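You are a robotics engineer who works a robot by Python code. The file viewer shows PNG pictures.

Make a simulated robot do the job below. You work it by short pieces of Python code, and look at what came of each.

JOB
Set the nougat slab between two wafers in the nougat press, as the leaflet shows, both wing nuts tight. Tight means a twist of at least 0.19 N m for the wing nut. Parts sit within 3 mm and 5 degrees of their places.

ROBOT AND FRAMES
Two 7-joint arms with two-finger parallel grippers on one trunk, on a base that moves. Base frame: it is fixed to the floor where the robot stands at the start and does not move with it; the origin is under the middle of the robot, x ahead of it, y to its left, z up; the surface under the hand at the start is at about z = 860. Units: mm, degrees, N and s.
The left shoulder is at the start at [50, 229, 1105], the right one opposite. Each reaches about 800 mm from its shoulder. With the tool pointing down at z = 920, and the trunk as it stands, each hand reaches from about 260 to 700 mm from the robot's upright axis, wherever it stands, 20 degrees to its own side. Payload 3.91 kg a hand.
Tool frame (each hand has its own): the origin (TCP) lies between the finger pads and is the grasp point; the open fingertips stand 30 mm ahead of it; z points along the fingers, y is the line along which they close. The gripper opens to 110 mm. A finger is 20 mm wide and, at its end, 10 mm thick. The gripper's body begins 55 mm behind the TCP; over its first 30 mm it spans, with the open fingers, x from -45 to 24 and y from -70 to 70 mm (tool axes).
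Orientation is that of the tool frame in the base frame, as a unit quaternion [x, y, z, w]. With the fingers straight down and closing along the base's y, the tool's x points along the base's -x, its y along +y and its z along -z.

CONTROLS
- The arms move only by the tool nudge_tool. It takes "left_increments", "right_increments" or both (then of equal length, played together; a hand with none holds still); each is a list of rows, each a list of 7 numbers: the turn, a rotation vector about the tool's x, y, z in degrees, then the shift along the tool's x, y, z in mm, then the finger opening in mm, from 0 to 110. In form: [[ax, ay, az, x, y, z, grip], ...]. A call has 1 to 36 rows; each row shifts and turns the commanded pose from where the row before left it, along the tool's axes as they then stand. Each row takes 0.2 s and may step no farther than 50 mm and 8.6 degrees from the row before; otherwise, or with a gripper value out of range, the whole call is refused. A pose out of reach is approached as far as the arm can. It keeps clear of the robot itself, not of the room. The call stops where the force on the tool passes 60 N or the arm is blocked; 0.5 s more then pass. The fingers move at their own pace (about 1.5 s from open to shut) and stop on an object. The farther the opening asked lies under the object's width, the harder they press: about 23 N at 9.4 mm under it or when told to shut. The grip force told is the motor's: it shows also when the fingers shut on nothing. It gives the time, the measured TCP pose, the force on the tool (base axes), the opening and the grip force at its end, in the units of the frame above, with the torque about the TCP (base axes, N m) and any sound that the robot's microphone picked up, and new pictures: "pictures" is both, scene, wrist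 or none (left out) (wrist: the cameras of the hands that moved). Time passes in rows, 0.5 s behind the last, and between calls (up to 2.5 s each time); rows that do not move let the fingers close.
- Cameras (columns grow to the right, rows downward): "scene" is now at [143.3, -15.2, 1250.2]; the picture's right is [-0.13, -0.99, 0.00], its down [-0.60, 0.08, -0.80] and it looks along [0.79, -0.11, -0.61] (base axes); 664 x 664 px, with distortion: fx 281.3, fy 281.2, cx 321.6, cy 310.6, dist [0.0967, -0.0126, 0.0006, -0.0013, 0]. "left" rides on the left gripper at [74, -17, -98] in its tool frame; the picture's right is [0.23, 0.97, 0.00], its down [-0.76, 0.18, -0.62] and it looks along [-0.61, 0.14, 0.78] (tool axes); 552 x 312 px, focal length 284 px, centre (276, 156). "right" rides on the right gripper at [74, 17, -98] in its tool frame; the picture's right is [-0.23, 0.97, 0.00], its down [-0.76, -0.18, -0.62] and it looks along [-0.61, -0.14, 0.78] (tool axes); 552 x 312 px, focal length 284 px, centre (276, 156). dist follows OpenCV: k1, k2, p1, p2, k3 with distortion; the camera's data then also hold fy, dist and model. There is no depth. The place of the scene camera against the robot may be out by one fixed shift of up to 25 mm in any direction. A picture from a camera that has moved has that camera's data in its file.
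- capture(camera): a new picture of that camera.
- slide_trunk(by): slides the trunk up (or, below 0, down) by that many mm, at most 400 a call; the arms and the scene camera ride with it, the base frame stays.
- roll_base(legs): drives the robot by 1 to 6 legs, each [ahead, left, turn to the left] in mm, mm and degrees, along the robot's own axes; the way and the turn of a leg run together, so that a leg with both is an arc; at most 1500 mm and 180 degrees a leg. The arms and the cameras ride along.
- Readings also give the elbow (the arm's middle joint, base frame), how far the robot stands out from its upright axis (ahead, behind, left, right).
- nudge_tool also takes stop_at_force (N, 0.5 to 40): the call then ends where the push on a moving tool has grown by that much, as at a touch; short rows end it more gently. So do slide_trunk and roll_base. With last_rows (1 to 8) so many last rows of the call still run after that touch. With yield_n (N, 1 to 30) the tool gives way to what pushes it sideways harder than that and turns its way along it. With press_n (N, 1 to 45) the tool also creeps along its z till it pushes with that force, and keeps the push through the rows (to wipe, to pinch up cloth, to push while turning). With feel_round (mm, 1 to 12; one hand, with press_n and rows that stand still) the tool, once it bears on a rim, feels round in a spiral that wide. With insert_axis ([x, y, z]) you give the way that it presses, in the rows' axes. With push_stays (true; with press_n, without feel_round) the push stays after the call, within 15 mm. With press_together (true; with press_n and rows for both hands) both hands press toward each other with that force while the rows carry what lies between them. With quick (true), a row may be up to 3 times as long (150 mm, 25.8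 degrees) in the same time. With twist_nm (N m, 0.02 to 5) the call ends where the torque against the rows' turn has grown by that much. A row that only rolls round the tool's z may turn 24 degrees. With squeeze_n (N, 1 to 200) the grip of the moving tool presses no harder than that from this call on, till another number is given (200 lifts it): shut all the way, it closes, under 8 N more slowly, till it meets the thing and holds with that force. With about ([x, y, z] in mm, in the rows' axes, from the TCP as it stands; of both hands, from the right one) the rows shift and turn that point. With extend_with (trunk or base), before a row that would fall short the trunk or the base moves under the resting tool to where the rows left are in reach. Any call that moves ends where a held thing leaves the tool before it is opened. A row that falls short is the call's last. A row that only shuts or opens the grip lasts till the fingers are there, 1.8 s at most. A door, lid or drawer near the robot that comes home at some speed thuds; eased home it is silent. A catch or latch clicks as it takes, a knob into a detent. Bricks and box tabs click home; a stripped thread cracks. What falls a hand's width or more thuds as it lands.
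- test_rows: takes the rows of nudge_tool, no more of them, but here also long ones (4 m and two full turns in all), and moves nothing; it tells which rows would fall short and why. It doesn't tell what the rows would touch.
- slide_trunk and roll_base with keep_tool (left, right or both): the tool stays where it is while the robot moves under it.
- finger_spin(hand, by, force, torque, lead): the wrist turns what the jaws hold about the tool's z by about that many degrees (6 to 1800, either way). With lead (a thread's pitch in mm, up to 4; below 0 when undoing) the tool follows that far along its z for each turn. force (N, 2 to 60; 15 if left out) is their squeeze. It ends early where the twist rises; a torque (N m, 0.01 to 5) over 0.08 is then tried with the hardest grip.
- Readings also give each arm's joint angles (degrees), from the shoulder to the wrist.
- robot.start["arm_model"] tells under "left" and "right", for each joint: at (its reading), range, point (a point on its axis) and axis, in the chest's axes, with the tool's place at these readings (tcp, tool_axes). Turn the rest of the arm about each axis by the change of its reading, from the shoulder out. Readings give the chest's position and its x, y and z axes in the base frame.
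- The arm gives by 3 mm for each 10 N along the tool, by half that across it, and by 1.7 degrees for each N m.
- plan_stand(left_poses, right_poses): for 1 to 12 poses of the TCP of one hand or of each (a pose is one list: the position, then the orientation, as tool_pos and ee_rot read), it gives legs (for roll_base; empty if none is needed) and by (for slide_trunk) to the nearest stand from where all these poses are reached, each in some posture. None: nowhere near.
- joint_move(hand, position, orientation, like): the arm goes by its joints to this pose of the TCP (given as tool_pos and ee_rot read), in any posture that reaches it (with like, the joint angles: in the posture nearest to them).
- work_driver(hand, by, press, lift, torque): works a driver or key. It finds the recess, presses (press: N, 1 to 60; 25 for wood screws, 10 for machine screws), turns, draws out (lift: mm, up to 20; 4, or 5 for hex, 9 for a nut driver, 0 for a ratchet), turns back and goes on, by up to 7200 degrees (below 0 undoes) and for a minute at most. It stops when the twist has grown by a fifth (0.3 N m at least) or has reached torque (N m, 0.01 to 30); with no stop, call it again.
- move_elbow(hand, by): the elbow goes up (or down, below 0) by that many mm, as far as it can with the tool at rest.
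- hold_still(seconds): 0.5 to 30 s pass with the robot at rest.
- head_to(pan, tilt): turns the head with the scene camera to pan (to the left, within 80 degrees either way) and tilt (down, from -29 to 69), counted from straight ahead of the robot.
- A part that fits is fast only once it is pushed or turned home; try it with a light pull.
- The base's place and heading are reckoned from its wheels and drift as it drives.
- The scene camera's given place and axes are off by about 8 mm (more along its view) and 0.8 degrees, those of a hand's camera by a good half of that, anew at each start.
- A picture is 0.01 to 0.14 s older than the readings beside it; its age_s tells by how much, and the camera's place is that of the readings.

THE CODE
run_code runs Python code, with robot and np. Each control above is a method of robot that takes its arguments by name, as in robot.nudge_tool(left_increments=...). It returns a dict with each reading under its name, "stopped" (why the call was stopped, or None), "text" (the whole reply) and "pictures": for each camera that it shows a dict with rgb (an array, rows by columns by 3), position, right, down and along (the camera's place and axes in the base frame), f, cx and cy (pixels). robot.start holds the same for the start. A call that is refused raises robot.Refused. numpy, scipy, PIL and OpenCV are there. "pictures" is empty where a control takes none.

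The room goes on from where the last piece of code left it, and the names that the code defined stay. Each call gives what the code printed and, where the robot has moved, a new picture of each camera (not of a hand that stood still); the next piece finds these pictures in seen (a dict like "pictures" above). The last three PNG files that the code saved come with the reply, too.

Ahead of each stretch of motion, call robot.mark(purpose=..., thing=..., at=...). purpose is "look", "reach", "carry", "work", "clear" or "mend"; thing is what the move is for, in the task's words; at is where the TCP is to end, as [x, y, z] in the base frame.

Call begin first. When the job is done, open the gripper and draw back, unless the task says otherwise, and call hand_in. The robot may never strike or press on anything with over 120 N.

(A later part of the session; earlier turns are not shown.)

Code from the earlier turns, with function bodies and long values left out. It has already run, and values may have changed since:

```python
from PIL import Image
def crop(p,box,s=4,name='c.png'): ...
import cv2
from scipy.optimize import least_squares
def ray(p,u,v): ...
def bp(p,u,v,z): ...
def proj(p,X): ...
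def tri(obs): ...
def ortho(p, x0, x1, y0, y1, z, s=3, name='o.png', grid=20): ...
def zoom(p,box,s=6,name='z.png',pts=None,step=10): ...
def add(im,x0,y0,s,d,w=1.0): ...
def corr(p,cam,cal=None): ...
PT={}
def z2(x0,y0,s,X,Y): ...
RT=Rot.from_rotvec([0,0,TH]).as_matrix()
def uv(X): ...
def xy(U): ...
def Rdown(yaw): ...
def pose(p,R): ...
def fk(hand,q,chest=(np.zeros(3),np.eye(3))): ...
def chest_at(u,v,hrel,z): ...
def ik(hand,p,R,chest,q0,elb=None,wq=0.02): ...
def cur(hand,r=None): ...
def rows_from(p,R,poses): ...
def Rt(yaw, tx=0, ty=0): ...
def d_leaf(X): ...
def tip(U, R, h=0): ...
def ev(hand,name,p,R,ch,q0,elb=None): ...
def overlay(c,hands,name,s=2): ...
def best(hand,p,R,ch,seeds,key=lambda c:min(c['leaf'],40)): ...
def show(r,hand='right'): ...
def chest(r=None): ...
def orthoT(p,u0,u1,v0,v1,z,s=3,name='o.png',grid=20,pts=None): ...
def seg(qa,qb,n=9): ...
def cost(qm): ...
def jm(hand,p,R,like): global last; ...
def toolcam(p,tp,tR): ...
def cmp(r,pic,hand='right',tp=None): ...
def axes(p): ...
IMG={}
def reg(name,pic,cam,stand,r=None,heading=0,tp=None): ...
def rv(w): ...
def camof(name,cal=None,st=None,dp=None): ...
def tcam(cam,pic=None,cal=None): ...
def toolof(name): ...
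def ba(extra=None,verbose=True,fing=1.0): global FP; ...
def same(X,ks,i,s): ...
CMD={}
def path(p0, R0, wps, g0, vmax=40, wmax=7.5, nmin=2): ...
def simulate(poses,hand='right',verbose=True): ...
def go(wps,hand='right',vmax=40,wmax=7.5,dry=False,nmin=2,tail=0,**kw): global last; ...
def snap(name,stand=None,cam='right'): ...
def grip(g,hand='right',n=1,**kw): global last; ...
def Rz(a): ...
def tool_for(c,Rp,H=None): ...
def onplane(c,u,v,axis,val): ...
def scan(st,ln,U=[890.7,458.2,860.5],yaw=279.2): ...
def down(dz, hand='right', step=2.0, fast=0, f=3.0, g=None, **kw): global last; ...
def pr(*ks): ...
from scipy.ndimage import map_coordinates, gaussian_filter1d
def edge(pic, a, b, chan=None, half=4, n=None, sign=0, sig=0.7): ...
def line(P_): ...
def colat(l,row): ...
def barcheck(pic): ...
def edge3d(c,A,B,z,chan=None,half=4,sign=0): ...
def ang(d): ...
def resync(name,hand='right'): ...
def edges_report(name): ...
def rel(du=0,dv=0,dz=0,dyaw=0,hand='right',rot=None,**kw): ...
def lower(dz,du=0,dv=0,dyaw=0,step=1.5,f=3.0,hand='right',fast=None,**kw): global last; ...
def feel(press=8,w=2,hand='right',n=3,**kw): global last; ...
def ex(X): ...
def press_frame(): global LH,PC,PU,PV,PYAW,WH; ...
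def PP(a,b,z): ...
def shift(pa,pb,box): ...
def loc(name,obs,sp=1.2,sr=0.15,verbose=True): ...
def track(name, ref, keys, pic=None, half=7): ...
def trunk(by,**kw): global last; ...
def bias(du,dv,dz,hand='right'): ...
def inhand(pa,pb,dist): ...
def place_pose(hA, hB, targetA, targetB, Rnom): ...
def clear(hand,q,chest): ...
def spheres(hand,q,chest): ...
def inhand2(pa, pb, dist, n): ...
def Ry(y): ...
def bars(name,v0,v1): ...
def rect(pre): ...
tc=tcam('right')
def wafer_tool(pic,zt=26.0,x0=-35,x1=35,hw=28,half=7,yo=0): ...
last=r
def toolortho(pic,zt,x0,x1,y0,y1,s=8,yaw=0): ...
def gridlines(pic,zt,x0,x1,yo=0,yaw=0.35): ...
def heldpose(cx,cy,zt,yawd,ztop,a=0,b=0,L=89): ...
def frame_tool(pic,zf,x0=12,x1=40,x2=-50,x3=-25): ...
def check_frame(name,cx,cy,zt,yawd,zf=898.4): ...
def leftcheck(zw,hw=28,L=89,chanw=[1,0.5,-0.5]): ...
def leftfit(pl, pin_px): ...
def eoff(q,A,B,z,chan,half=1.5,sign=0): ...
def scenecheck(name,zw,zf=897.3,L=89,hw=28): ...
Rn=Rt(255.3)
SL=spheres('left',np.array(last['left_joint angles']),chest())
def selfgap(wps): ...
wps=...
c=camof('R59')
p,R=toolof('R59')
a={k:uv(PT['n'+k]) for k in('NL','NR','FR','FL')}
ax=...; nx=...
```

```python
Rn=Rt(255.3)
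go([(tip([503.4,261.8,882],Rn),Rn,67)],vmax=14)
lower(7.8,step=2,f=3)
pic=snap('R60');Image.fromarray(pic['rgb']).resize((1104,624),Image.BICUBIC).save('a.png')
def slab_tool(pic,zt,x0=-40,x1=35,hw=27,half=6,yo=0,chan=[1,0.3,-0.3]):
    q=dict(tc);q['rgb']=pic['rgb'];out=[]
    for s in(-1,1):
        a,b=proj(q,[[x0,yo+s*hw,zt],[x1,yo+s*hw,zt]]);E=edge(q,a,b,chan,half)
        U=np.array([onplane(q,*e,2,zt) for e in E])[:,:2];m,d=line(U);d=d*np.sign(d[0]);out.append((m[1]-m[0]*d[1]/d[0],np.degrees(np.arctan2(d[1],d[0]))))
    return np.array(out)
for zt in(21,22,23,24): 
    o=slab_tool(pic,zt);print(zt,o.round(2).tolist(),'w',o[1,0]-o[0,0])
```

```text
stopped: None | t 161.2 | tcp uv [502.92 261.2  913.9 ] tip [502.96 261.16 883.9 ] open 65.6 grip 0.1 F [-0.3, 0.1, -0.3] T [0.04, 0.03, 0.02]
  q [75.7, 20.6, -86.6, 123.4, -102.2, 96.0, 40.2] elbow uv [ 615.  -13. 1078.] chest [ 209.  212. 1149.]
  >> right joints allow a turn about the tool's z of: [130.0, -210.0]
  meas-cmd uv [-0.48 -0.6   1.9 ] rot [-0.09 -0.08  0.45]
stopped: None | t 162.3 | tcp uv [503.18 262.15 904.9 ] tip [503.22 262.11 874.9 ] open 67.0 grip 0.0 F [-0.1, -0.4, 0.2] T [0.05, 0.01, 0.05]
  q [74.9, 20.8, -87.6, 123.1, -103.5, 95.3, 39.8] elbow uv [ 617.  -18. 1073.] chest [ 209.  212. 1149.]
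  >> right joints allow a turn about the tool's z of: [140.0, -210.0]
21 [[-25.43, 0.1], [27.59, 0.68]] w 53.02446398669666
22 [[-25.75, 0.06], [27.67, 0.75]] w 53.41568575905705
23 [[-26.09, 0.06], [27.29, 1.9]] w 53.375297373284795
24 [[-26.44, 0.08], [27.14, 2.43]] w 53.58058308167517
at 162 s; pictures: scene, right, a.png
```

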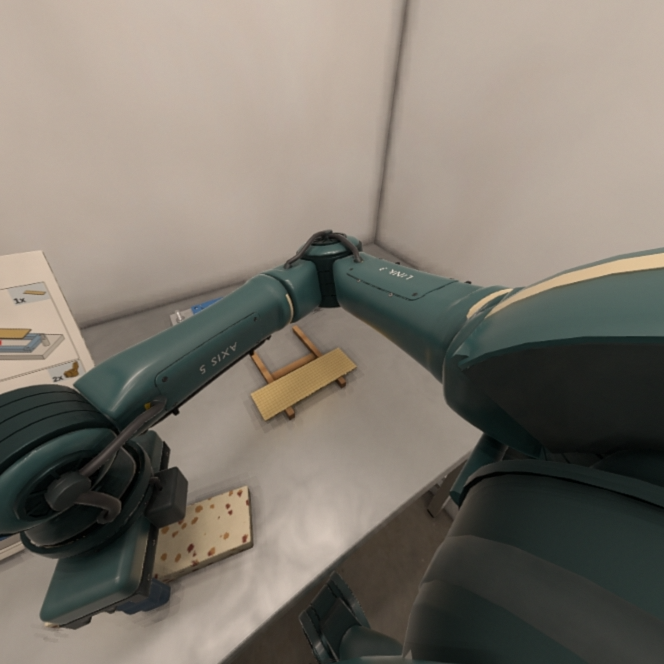

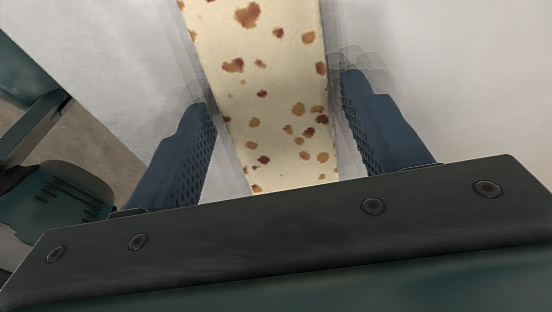

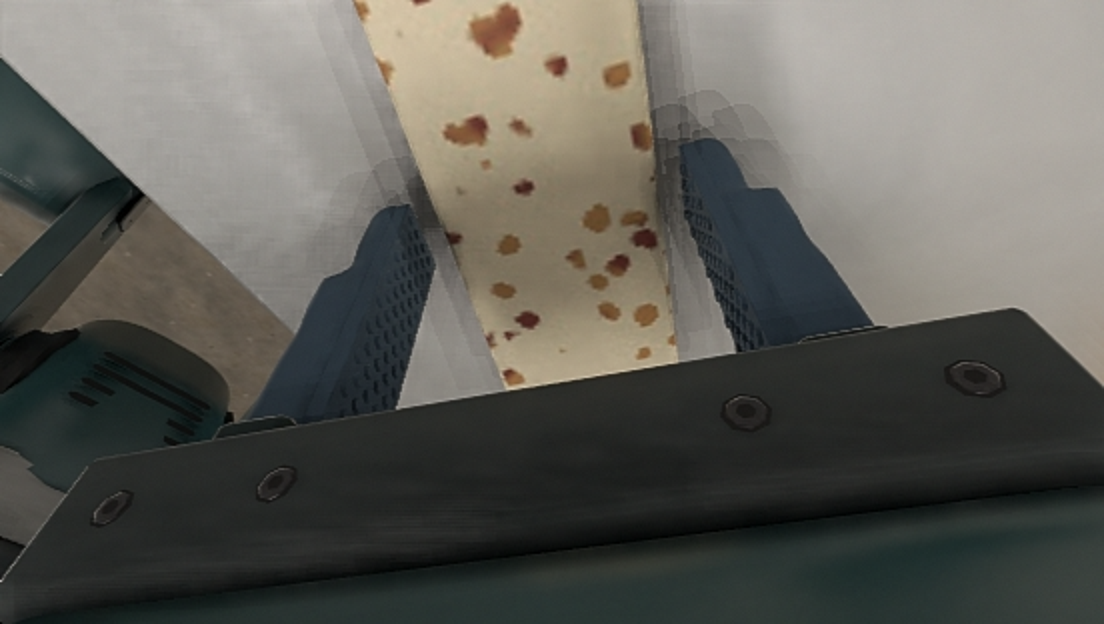

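```python
p,R,g=CMD['right']
r=robot.nudge_tool(right_increments=[[0,0,0,0,0.5,0.6,62],[0,0,0,0,0,0,0],[0,0,0,0,0,0,0]],squeeze_n=14);last=r;show(r);CMD['right']=(p+R.apply([0,0.5,0.6]),R,0.0)
pic=snap('R61')
def slab_reg(pic,ref,zref,z0=23,x0=-42,x1=38):
    # fit in-hand pose of the slab's top (x,y,z,yaw,pitch,roll) from its spots, given a flat map of them
    G,xs,ys=ref
    X,Y=np.meshgrid(np.arange(x0,x1,0.5),np.arange(-23,23.1,0.5),indexing='ij');P_=np.stack([X.ravel(),Y.ravel(),0*X.ravel()],1)
    def feat(im,s): 
        im=im.astype(float);f=np.log(im[...,1]+8);return cv2.GaussianBlur(f,(0,0),s)
    def hp(a): a=a.reshape(X.shape);return (a-cv2.GaussianBlur(a,(0,0),14)).ravel()
    out=np.array([0,0,z0,0,0,0.])
    for s in(3,1.2):
        A=hp(map_coordinates(feat(G,s*0.5*8),[(P_[:,0]-xs[0])*8,(P_[:,1]-ys[0])*8],order=1));F=feat(pic['rgb'],s)
        def f(x):
            U=proj(tc,rv(x[3:])@P_.T.T.T if False else P_@rv(x[3:]).T+x[:3]);B=hp(map_coordinates(F,[U[:,1],U[:,0]],order=1,mode='nearest'));return B/B.std()-A/A.std()
        s_=least_squares(f,out,diff_step=None,x_scale=[1,1,1,.3,.3,.3],method='lm',jac='2-point');out=s_.x
    return out,np.std(s_.fun)
# flat map of the slab's top from the hover picture, in slab coordinates (x along it, from its middle)
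c=camof('R59');Cn=np.array([503.46,263.18])+0.42*nx+(-89.7+88.3)*ax;an=np.radians(14.6);ax_=np.array([np.sin(an),np.cos(an)]);nx_=np.array([ax_[1],-ax_[0]])
xs=np.arange(-95,50,1/8);ys=np.arange(-32,32,1/8);X,Y=np.meshgrid(xs,ys,indexing='ij')
Uv=Cn+X[...,None]*ax_+Y[...,None]*nx_;P3=np.concatenate([Uv,np.full(X.shape+(1,),882.)],-1).reshape(-1,3)@RT.T
U=proj(c,P3).reshape(*X.shape,2).astype(np.float32);NREF=(cv2.remap(IMG['R59']['pic']['rgb'],U[...,0],U[...,1],cv2.INTER_CUBIC),xs,ys)
print(slab_reg(IMG['R60']['pic'],NREF,0));print(slab_reg(pic,NREF,0))
robot.mark(purpose='carry',thing='nougat slab',at=xy([835,51.6,929]).tolist())
rel(dz=12,vmax=6,tail=1)
pic=snap('R62');print(slab_reg(pic,NREF,0));Image.fromarray(pic['rgb']).resize((1104,624),Image.BICUBIC).save('a.png')
```

```text
stopped: None | t 163.7 | tcp uv [503.57 260.19 903.4 ] tip [503.57 260.19 873.4 ] open 53.9 grip 14.1 F [-0.2, 0.0, -0.1] T [0.01, 0.0, 0.04]
  q [74.8, 20.9, -87.6, 123.1, -103.6, 95.2, 39.7] elbow uv [ 617.  -18. 1073.] chest [ 209.  212. 1149.]
  >> right joints allow a turn about the tool's z of: [140.0, -210.0]
(array([ 0.8 ,  1.08, 22.03,  0.1 , -0.06,  0.43]), np.float64(0.17727509869585376))
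(array([ 0.77,  0.38, 21.35,  0.03, -0.37,  0.38]), np.float64(0.29012641161943803))
stopped: None | t 165.0 | tcp uv [504.18 262.2  915.6 ] tip [504.18 262.2  885.6 ] open 53.9 grip 13.2 F [-0.5, -0.4, -2.4] T [0.01, 0.0, 0.02]
  q [75.9, 20.6, -86.2, 123.2, -101.7, 96.2, 39.9] elbow uv [ 615.  -15. 1077.] chest [ 209.  212. 1149.]
  >> right joints allow a turn about the tool's z of: [130.0, -210.0]
  meas-cmd uv [0.3  0.53 0.  ] rot [0.   0.   0.36]
(array([ 0.71,  0.36, 21.49, -0.01, -0.46,  0.38]), np.float64(0.3061069861084562))
at 165 s; pictures: scene, right, a.png
```

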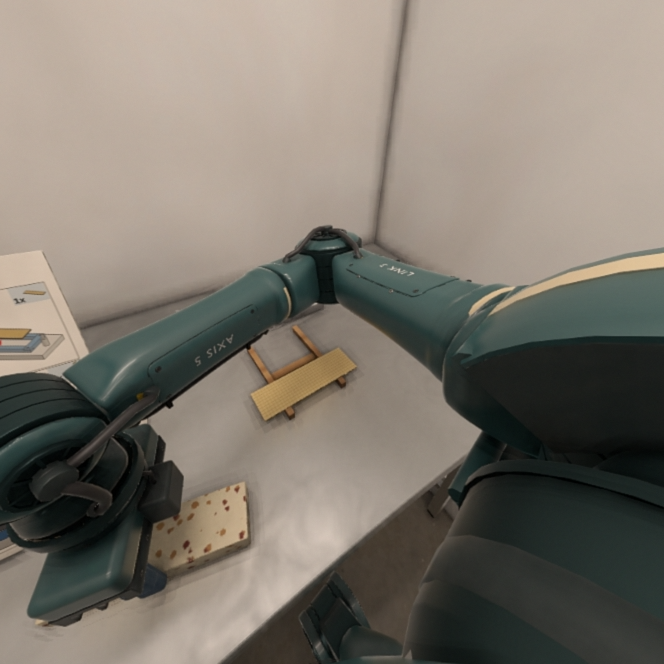

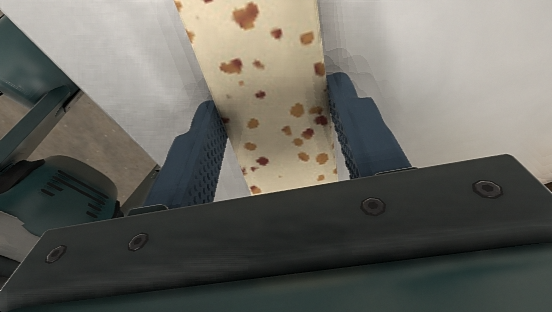

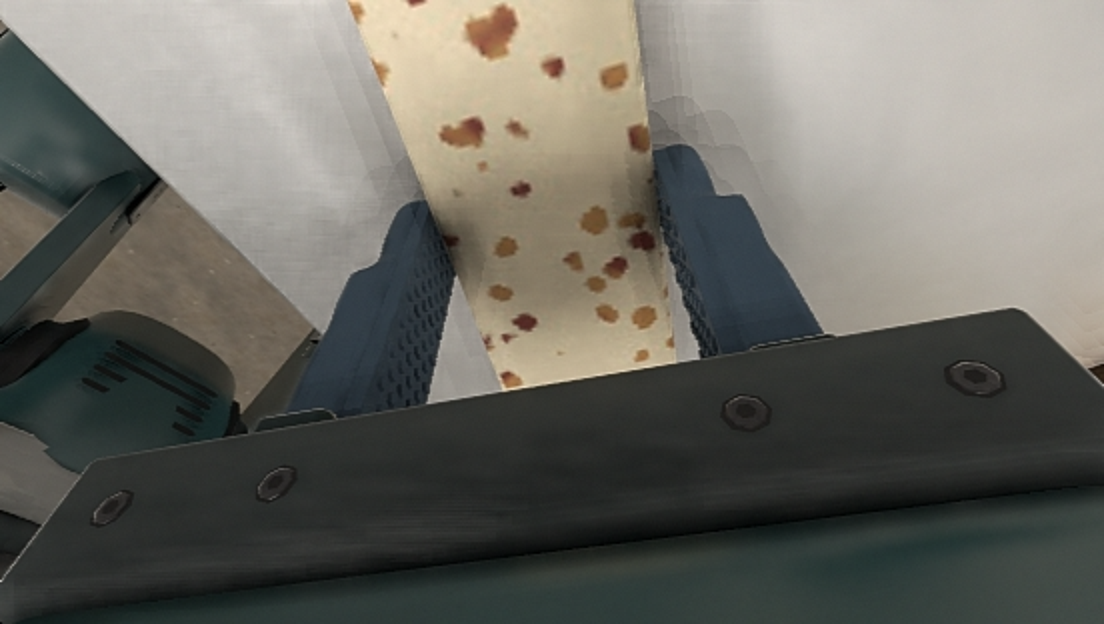

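```python
pN,RN=heldpose(0.4,0.3,22.3,0.38,906.8,L=88)
print(uv(pN),np.degrees((RN*Rt(270).inv()).as_rotvec()))
p,R,g=CMD['right']
robot.mark(purpose='carry',thing='nougat slab',at=pN.tolist())
wps=[(tip([498,235,912],Rt(257)),Rt(257),0),(tip([515,160,932],Rt(261)),Rt(261),0),(tip([620,88,940],Rt(267)),Rt(267),0),(tip([775,54,940],RN),RN,0),(pN+[0,0,33],RN,0)]
go(wps,vmax=32,dry=True)
go(wps,vmax=32)
go([(pN+[0,0,19],RN,0)],vmax=4,tail=1)
pic=snap('R63');print(slab_reg(pic,NREF,0));Image.fromarray(pic['rgb']).resize((1104,624),Image.BICUBIC).save('a.png')
check_frame('R63',0.4,0.3,22.3,0.38,zf=897.8)
ps=scenecheck('S63',toolof('R63')[0][2]-22.3,L=88,hw=27);zoom(ps,(185,260,310,345),9,'b.png');0
```

```text
[834.73  51.22 929.1 ] [0.   0.   0.91]
sim: n 17 err 0.0 end q [ 84.  43. -78.  70. -97.  95. -50.] {'leaf': 51, 'back': 77, 'rw': 143, 'lw': 417, 'tab': 32}
every row is in reach
stopped: None | t 168.9 | tcp uv [832.71  52.36 963.4 ] tip [832.62  52.35 933.4 ] open 53.9 grip 14.0 F [0.0, 0.3, -1.0] T [0.0, 0.01, -0.01]
  q [82.9, 42.5, -77.1, 70.3, -97.8, 95.9, -50.1] elbow uv [ 594. -131. 1127.] chest [ 209.  211. 1152.]
  >> right joints allow a turn about the tool's z of: [220.0, -120.0]
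  meas-cmd uv [-2.02  1.14  1.3 ] rot [-0.01  0.16  0.13]
stopped: None | t 170.3 | tcp uv [835.97  53.55 948.3 ] tip [835.88  53.54 918.3 ] open 53.9 grip 13.7 F [0.2, 0.4, -2.2] T [0.0, 0.01, -0.02]
  q [81.5, 42.1, -77.5, 69.5, -98.4, 94.2, -50.5] elbow uv [ 597. -126. 1118.] chest [ 209.  211. 1152.]
  >> right joints allow a turn about the tool's z of: [220.0, -120.0]
  meas-cmd uv [1.24 2.33 0.2 ] rot [-0.01  0.16  0.13]
(array([ 0.79,  0.38, 21.4 ,  0.05, -0.38,  0.38]), np.float64(0.2698508085677549))
near out L v 26.7 off 0.09 sd 0.05
near out R v -43.8 off 0.41 sd 2.11
far out L v 25.1 off 1.22 sd 0.12
held point -89 1.13 -86.43 926.6
held point 0 0.79 2.57 926.5
held point 89 0.44 91.57 926.4
{'fL': 107.93, 'fR': -108.78, 'fN': -48.09, 'wL': 90.13, 'wR': -86.47, 'wNL': -26.65, 'wNR': -26.28, 'wFL': 28.83, 'wFR': 29.39}
frame v -0.42 part v 1.83 len 176.6 u L 1.09 u R 1.55
at 170 s; pictures: scene, right, a.png, b.png
```

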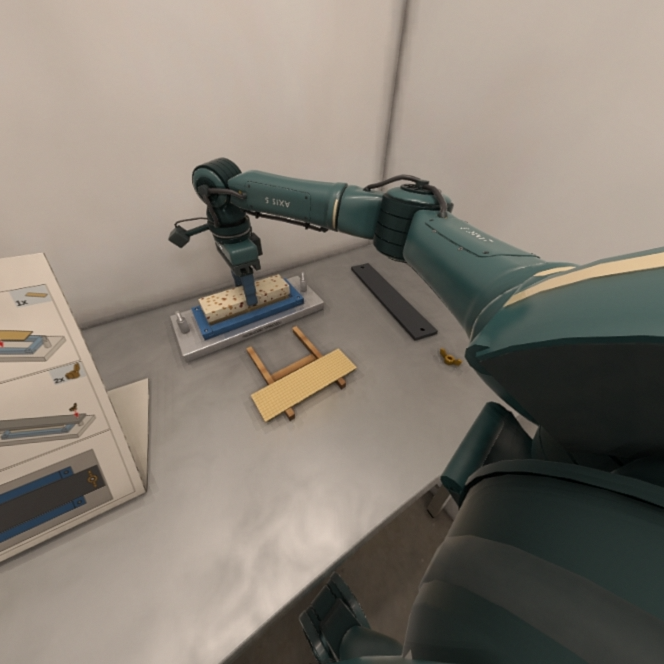

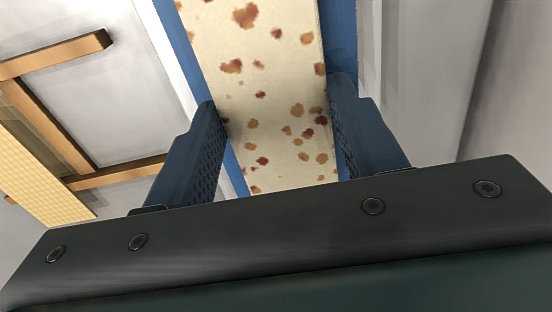

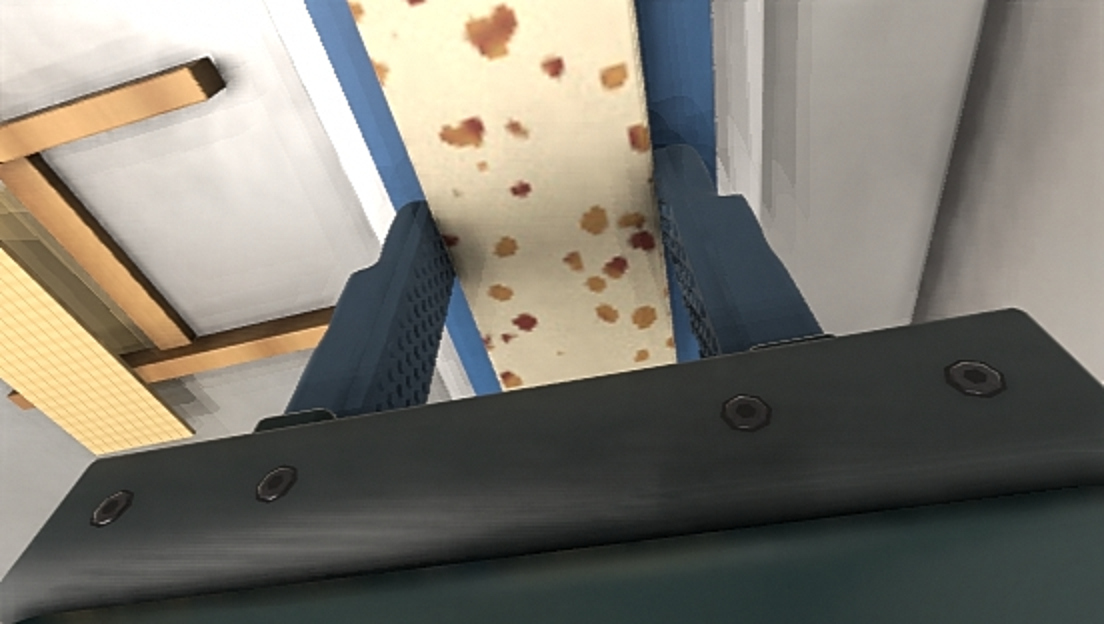

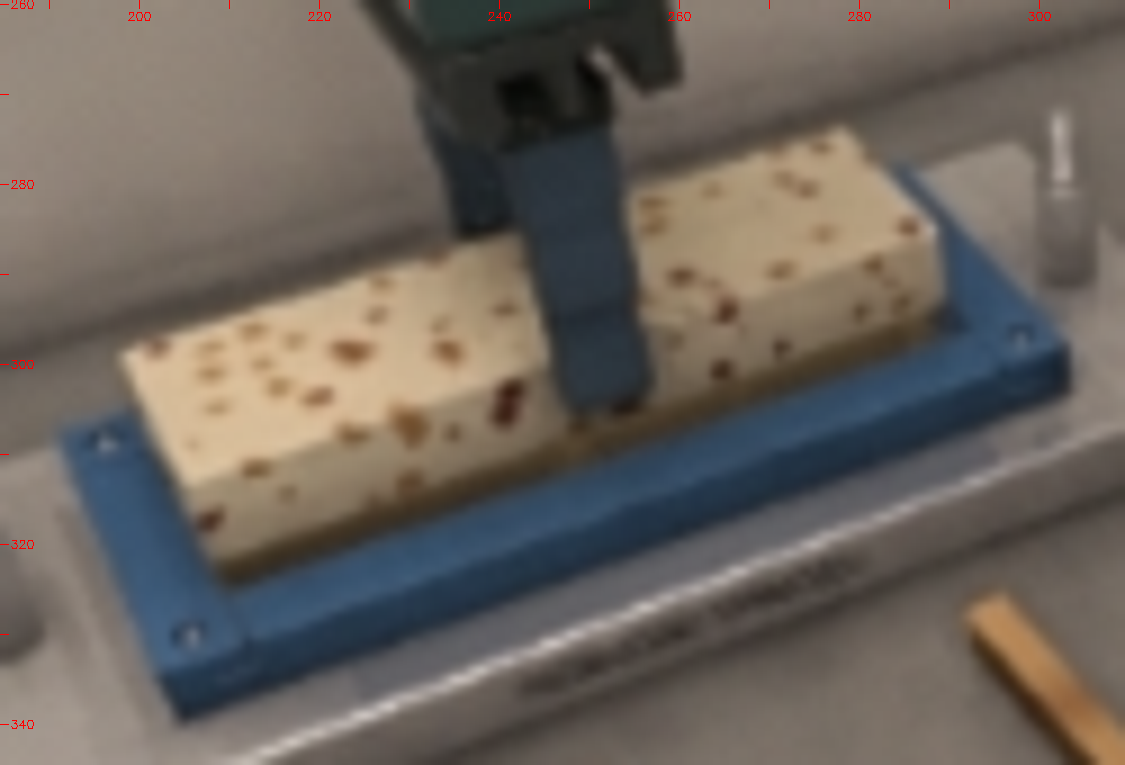

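```python
r=lower(21.5,du=0,dv=-1.9,step=1.3,f=2.5,fast=None)
pic=snap('R64');print(slab_reg(pic,NREF,0));Image.fromarray(pic['rgb']).resize((1104,624),Image.BICUBIC).save('a.png')
check_frame('R64',0.4,0.3,22.3,0.38,zf=897.8)
ps=scenecheck('S64',toolof('R64')[0][2]-22.3,L=88,hw=27);zoom(ps,(185,260,310,345),9,'b.png');0
```

```text
stopped: stopped in row 18 (right hand): the force on the tool changed by as much as was asked; the commanded pose now lies on the row's line, as far along as the tool got | t 174.8 | tcp uv [836.7   51.34 929.2 ] tip [836.62  51.33 899.2 ] open 53.9 grip 13.1 F [-0.8, 0.7, -1.3] T [0.02, -0.02, 0.0]
  q [79.7, 42.0, -78.0, 68.8, -99.0, 92.1, -51.1] elbow uv [ 594. -125. 1112.] chest [ 209.  211. 1152.]
  >> right joints allow a turn about the tool's z of: [220.0, -120.0]
  >> stopped in row 18 (right hand): the force on the tool changed by as much as was asked; the commanded pose now lies on the row's line, as far along as the tool got
(array([ 0.81,  0.38, 21.35,  0.1 , -0.33,  0.38]), np.float64(0.2654292459095975))
near out L v 26.8 off 0.1 sd 0.05
near out R v -43.8 off 1.08 sd 2.31
far out L v 25.1 off 1.14 sd 0.12
held point -89 2.11 -88.69 906.7
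held point 0 1.85 0.31 906.7
held point 89 1.59 89.31 906.7
{'fL': 107.93, 'fR': -108.79, 'fN': -48.01, 'wL': 88.19, 'wR': -88.77, 'wNL': -25.36, 'wNR': -25.07, 'wFL': 29.18, 'wFR': 29.36}
frame v -0.43 part v -0.29 len 177.0 u L 1.91 u R 2.14
at 175 s; pictures: scene, right, a.png, b.png
```

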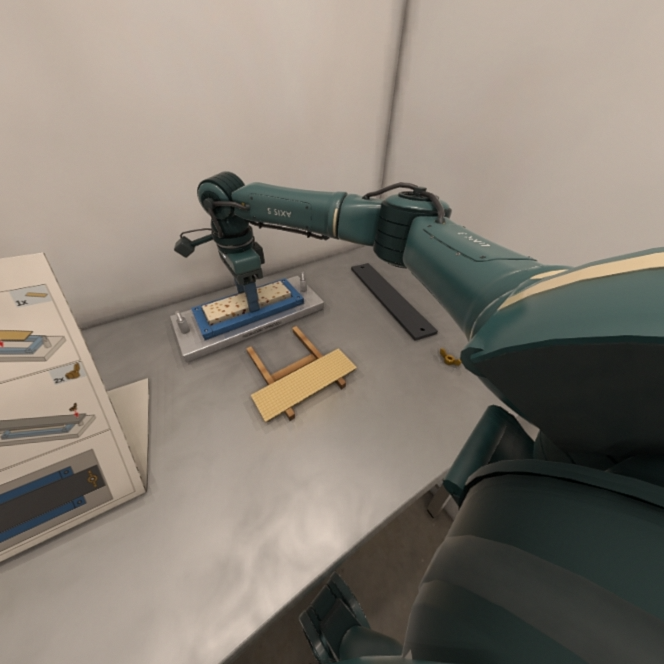

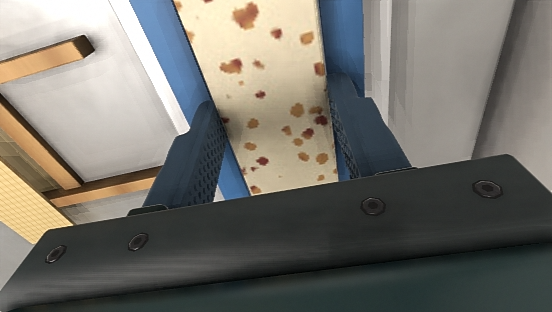

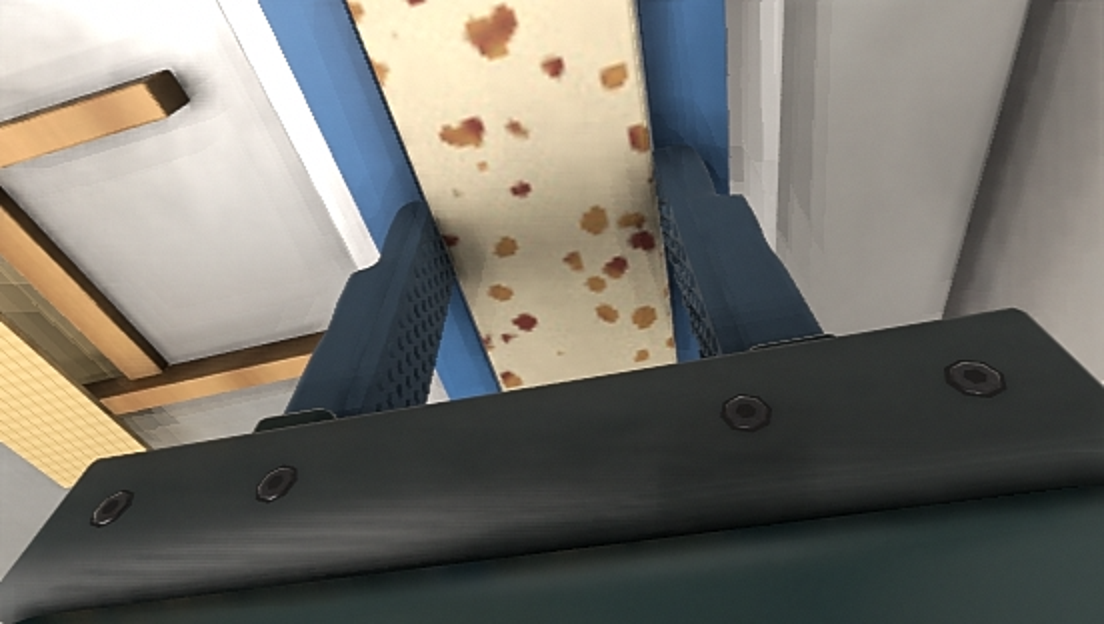

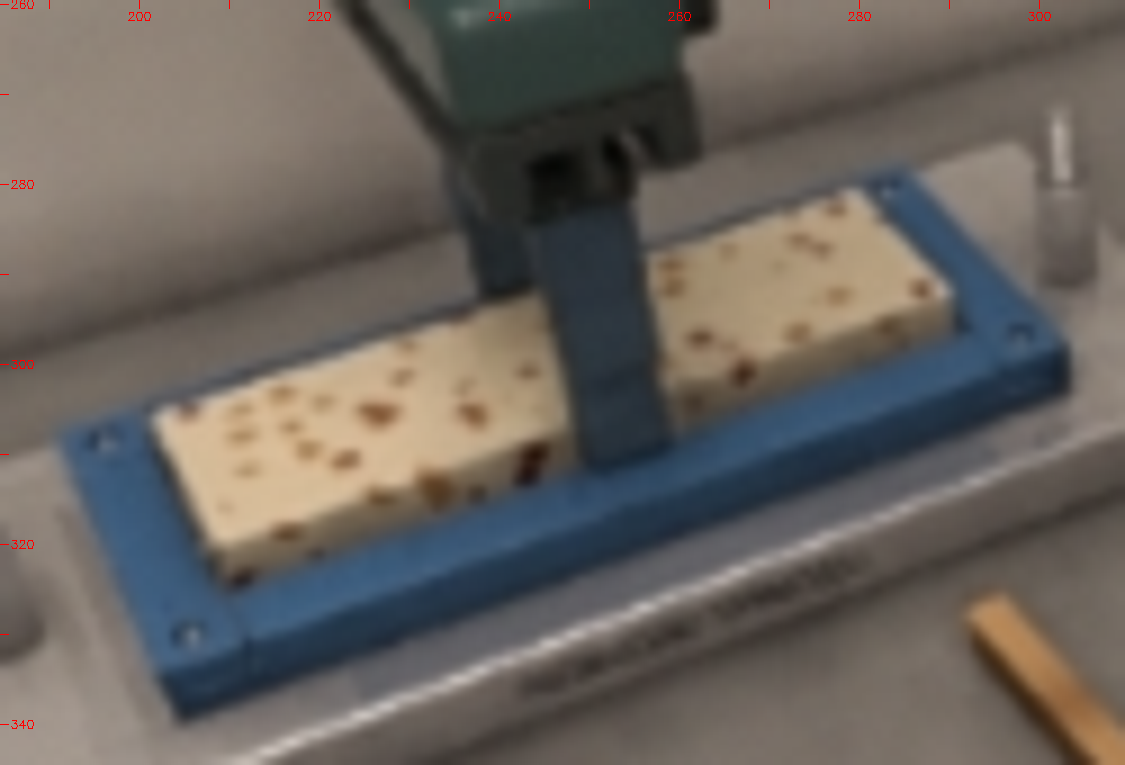

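```python
robot.mark(purpose='clear',thing='nougat slab',at=(CMD['right'][0]+[0,0,25]).tolist())
r=grip(66,n=1)
pic=snap('R65');print(slab_reg(pic,NREF,0))
W1,wy1,_,_=rect('w1');print(W1,wy1)
Rw1=Rt(270+wy1-0.3);p,R,g=CMD['right']
robot.mark(purpose='reach',thing='second wafer',at=tip([W1[0],W1[1],870.5],Rw1).tolist())
wps=[(p+[0,0,18],R,68),(tip([790,48,935],R),R,70),(tip([660,38,932],Rw1),Rw1,70),(tip([W1[0],W1[1],916],Rw1),Rw1,70)]
go(wps,vmax=36,tail=1)
pic=snap('R66');Image.fromarray(pic['rgb']).resize((1104,624),Image.BICUBIC).save('a.png')
ps=snap('S66',cam='scene');zoom(ps,(165,255,330,365),7,'b.png');pl=robot.capture(camera='left')['pictures']['left'];zoom(pl,(0,0,140,110),7,'c.png');0
```

```text
stopped: None | t 175.3 | tcp uv [836.93  51.17 929.4 ] tip [836.85  51.16 899.4 ] open 65.8 grip 0.0 F [1.1, -0.4, -0.4] T [0.0, -0.01, -0.02]
  q [79.7, 41.9, -77.9, 68.7, -99.0, 92.0, -51.2] elbow uv [ 594. -125. 1112.] chest [ 209.  212. 1152.]
  >> right joints allow a turn about the tool's z of: [220.0, -120.0]
(array([ 0.98,  0.28, 21.44,  0.09, -0.16,  0.39]), np.float64(0.12630003504108106))
[608.35  35.11 875.23] 3.2180969415719782
stopped: None | t 177.7 | tcp uv [606.89  33.67 944.3 ] tip [606.96  33.77 914.3 ] open 69.9 grip 0.1 F [-0.2, -0.5, 0.4] T [0.01, -0.03, -0.04]
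  q [72.8, 70.6, -74.7, 129.6, -94.9, 92.8, -20.6] elbow uv [ 496. -248. 1120.] chest [ 209.  212. 1152.]
  >> right joints allow a turn about the tool's z of: [190.0, -150.0]
  meas-cmd uv [-1.46 -1.43 -1.7 ] rot [ 0.18 -0.15 -0.09]
at 178 s; pictures: scene, right, a.png, b.png, c.png
```

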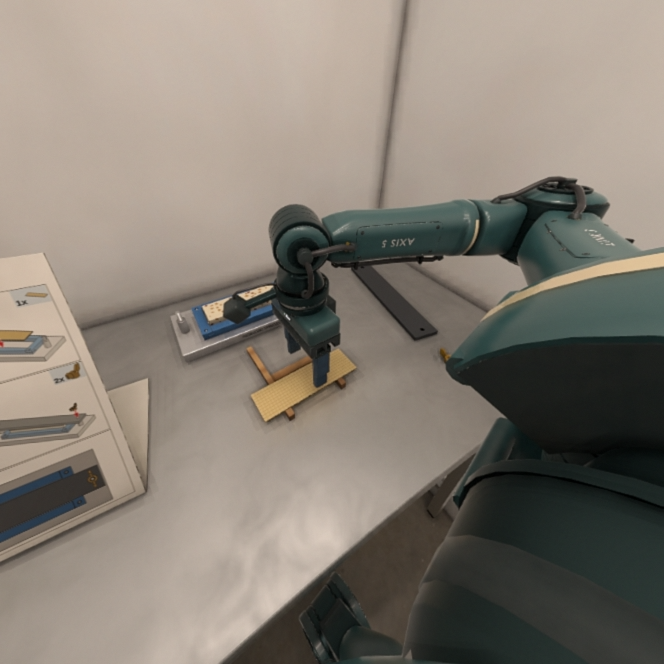

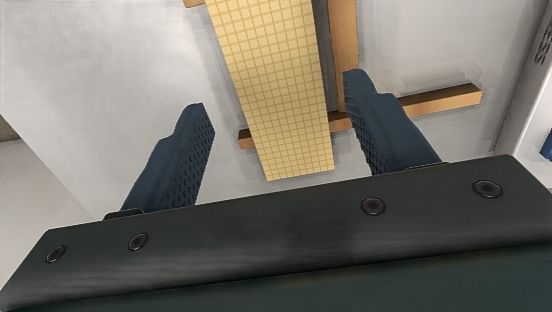

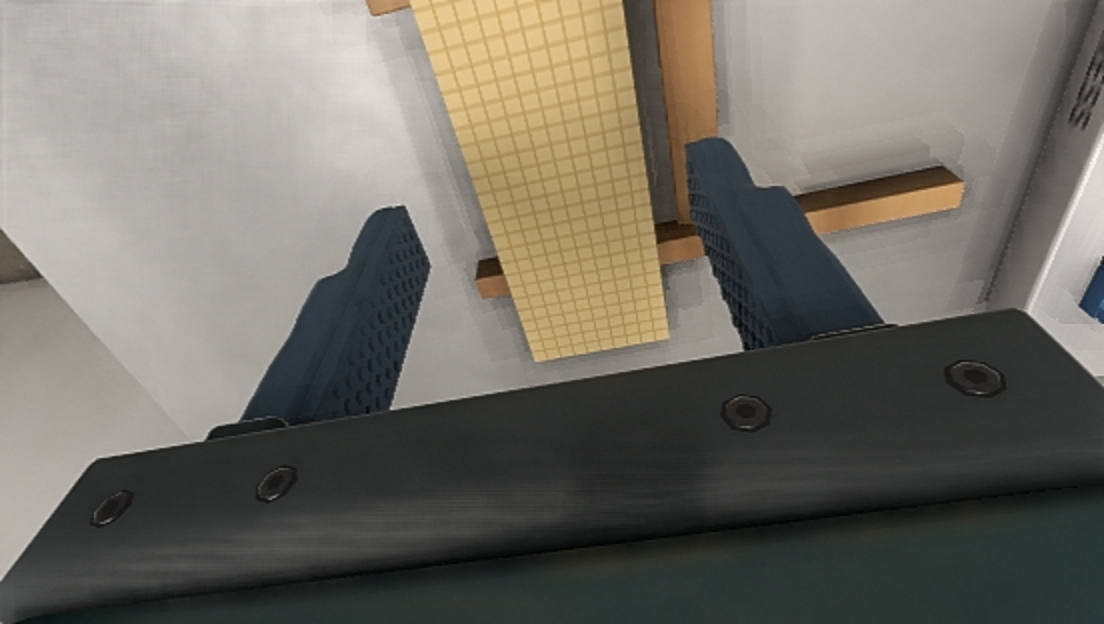

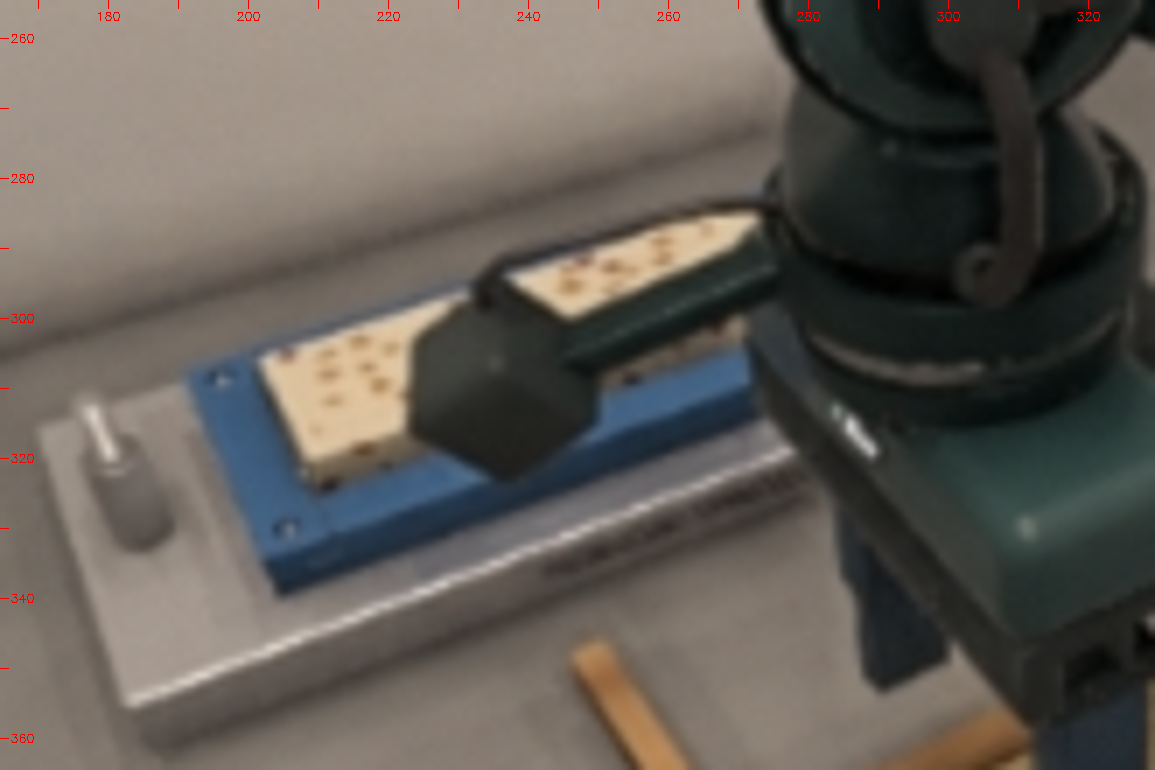

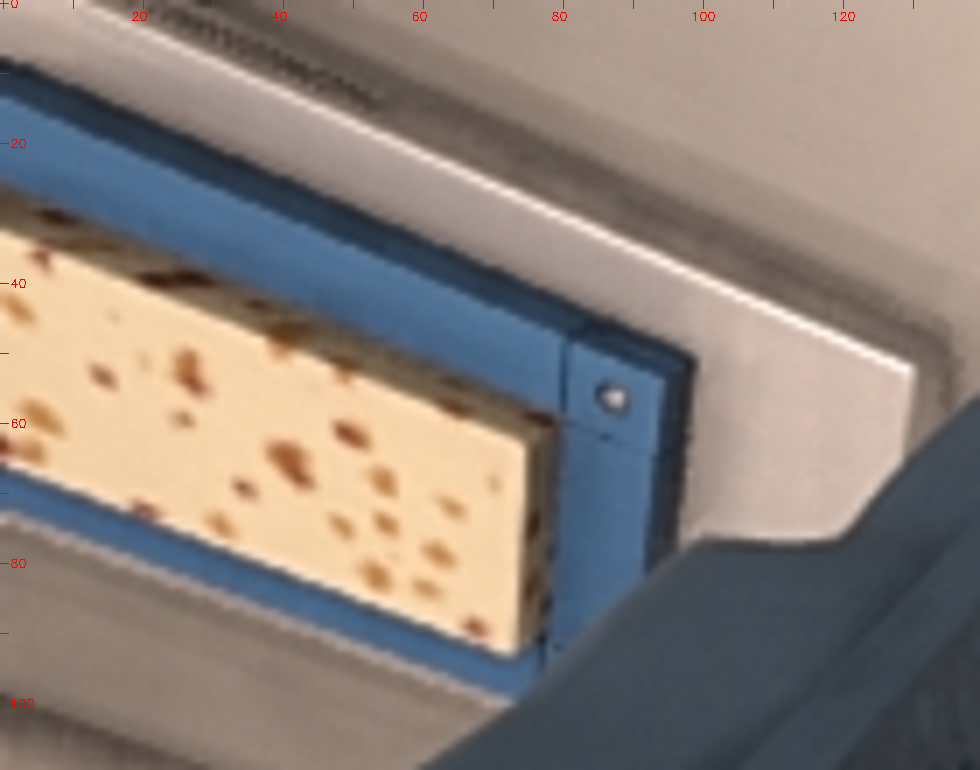

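```python
c=camof('R66');p,R=toolof('R66');print('tip',uv(p+R.apply([0,0,30])))
a={k:uv(PT['w1'+k]) for k in('NL','NR','FR','FL')};res={}
for n_,A,B in[('near',a['NR']*0.95+a['NL']*0.05,a['NR']*0.35+a['NL']*0.65),('far',a['FR']*0.95+a['FL']*0.05,a['FR']*0.35+a['FL']*0.65),('right',a['NR']*0.9+a['FR']*0.1,a['NR']*0.1+a['FR']*0.9)]:
    m,d=edge3d(c,A,B,875.2,[1,0.5,-1]);res[n_]=m;print(n_,m,ang(d))
an=np.radians(-wy1);ax=np.array([np.sin(an),np.cos(an)]);nx=np.array([ax[1],-ax[0]])
e=[(res['near']-W1[:2])@nx,(res['far']-W1[:2])@nx,(res['right']-W1[:2])@ax];print(e)
W1c=W1[:2]+nx*(e[0]+e[1])/2+ax*(e[2]+89);print(W1c)
z66=p[2]-875.2;print(gridlines(IMG['R66']['pic'],z66,-86,35,yo=1.5).round(2))
go([(tip([W1c[0],W1c[1],877.5],Rw1),Rw1,67)],vmax=14)
lower(6.5,step=1.7,f=3)
pic=snap('R67');Image.fromarray(pic['rgb']).resize((1104,624),Image.BICUBIC).save('a.png')
for zt in(24,25,26,27): 
    o=wafer_tool(pic,zt);print(zt,o.round(2).tolist(),'w',o[1,0]-o[0,0])
print(gridlines(pic,25,-50,42).round(2))
```

```text
tip [607.46  34.28 913.98]
near [582.18  13.75] 3.0728744431407904
far [637.4  18.8] 3.131062689495323
right [613.52 -52.69] -86.83520918410916
[np.float64(-27.32915376000219), np.float64(28.08893484779483), np.float64(-87.95169900140833)]
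[608.67  36.18]
[-81.75 -76.25 -70.62 -65.12 -59.5  -53.75 -48.25 -42.75 -37.12 -31.62 -25.88 -20.38 -14.88  -9.25  -3.75   1.75   7.5   13.    18.5   24.    29.62]
stopped: None | t 178.9 | tcp uv [608.28  34.49 906.3 ] tip [608.24  34.53 876.3 ] open 66.8 grip 0.0 F [0.2, -0.3, -0.3] T [0.0, -0.02, -0.01]
  q [68.1, 69.9, -77.5, 128.5, -100.8, 88.2, -20.8] elbow uv [ 497. -247. 1109.] chest [ 209.  212. 1152.]
  >> right joints allow a turn about the tool's z of: [190.0, -150.0]
  meas-cmd uv [-0.39 -1.69 -1.2 ] rot [ 0.07  0.09 -0.09]
stopped: None | t 180.0 | tcp uv [608.44  34.82 901.3 ] tip [608.39  34.85 871.3 ] open 66.8 grip 0.1 F [0.0, -0.2, 0.1] T [-0.01, 0.02, 0.0]
  q [67.5, 69.7, -77.8, 128.1, -101.5, 87.6, -20.9] elbow uv [ 498. -248. 1106.] chest [ 209.  212. 1152.]
  >> right joints allow a turn about the tool's z of: [190.0, -150.0]
24 [[-26.44, -0.08], [28.3, -0.28]] w 54.74570674243274
25 [[-26.78, -0.09], [28.4, -0.29]] w 55.178152904957514
26 [[-27.12, -0.11], [28.48, -0.27]] w 55.608683180731546
27 [[-27.46, -0.12], [28.57, -0.29]] w 56.03773292254699
[-44.38 -38.75 -33.25 -27.5  -22.   -16.5  -11.    -5.5    0.12   5.75  11.25  16.88  22.38  27.88  33.5   39.  ]
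at 180 s; pictures: scene, right, a.png
```

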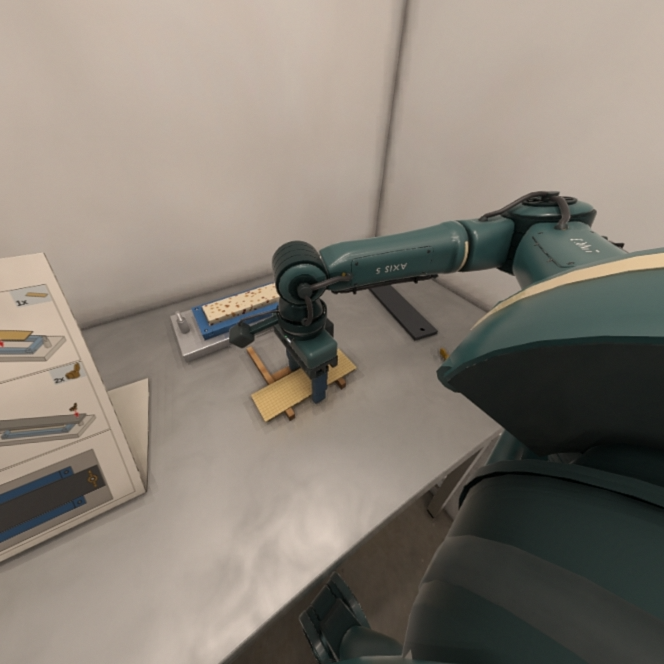

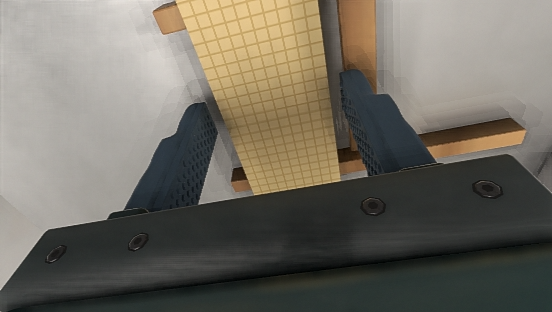

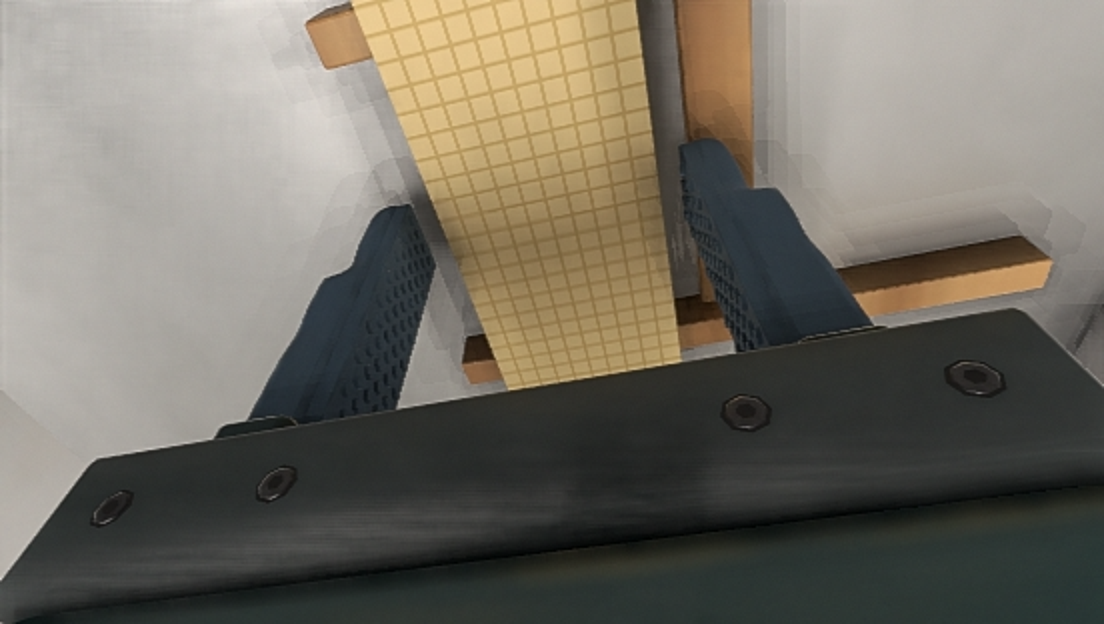

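```python
p,R,g=CMD['right']
r=robot.nudge_tool(right_increments=[[0,0,0,0,0.4,0.7,62],[0,0,0,0,0,0,0],[0,0,0,0,0,0,0]],squeeze_n=3);last=r;show(r);CMD['right']=(p+R.apply([0,0.4,0.7]),R,0.0)
pic=snap('R68')
for zt in(24,25,26,27): 
    o=wafer_tool(pic,zt);print(zt,o.round(2).tolist(),'w',o[1,0]-o[0,0])
print(gridlines(pic,25,-50,42).round(2))
Image.fromarray(pic['rgb']).resize((1104,624),Image.BICUBIC).save('a.png')
# where the slab lies, from the scene picture while the hand is out of its way
ps=scenecheck('S68',907,L=88,hw=27)
```

```text
stopped: None | t 181.8 | tcp uv [608.75  36.78 900.6 ] tip [608.83  36.79 870.6 ] open 54.9 grip 2.7 F [1.0, 0.7, 0.0] T [0.01, -0.02, -0.02]
  q [67.4, 69.4, -77.9, 128.1, -101.9, 87.6, -20.6] elbow uv [ 500. -242. 1107.] chest [ 209.  212. 1152.]
  >> right joints allow a turn about the tool's z of: [190.0, -150.0]
24 [[-27.46, -0.06], [27.86, -0.19]] w 55.31438306036068
25 [[-27.81, -0.05], [27.95, -0.2]] w 55.75715942524794
26 [[-28.16, -0.07], [28.04, -0.19]] w 56.196175284268264
27 [[-28.51, -0.07], [28.12, -0.19]] w 56.63176736271321
[-45.88 -40.25 -34.62 -28.88 -23.25 -17.75 -12.12  -6.62  -1.     4.75  10.25  15.88  21.38  27.    32.75  38.25]
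{'fL': 108.1, 'fR': -107.83, 'fN': -47.53, 'wL': 88.19, 'wR': -86.97, 'wNL': -25.69, 'wNR': -25.78, 'wFL': 28.84, 'wFR': 28.98}
frame v 0.13 part v 0.61 len 175.2 u L 1.57 u R 1.6
at 182 s; pictures: scene, right, a.png
```

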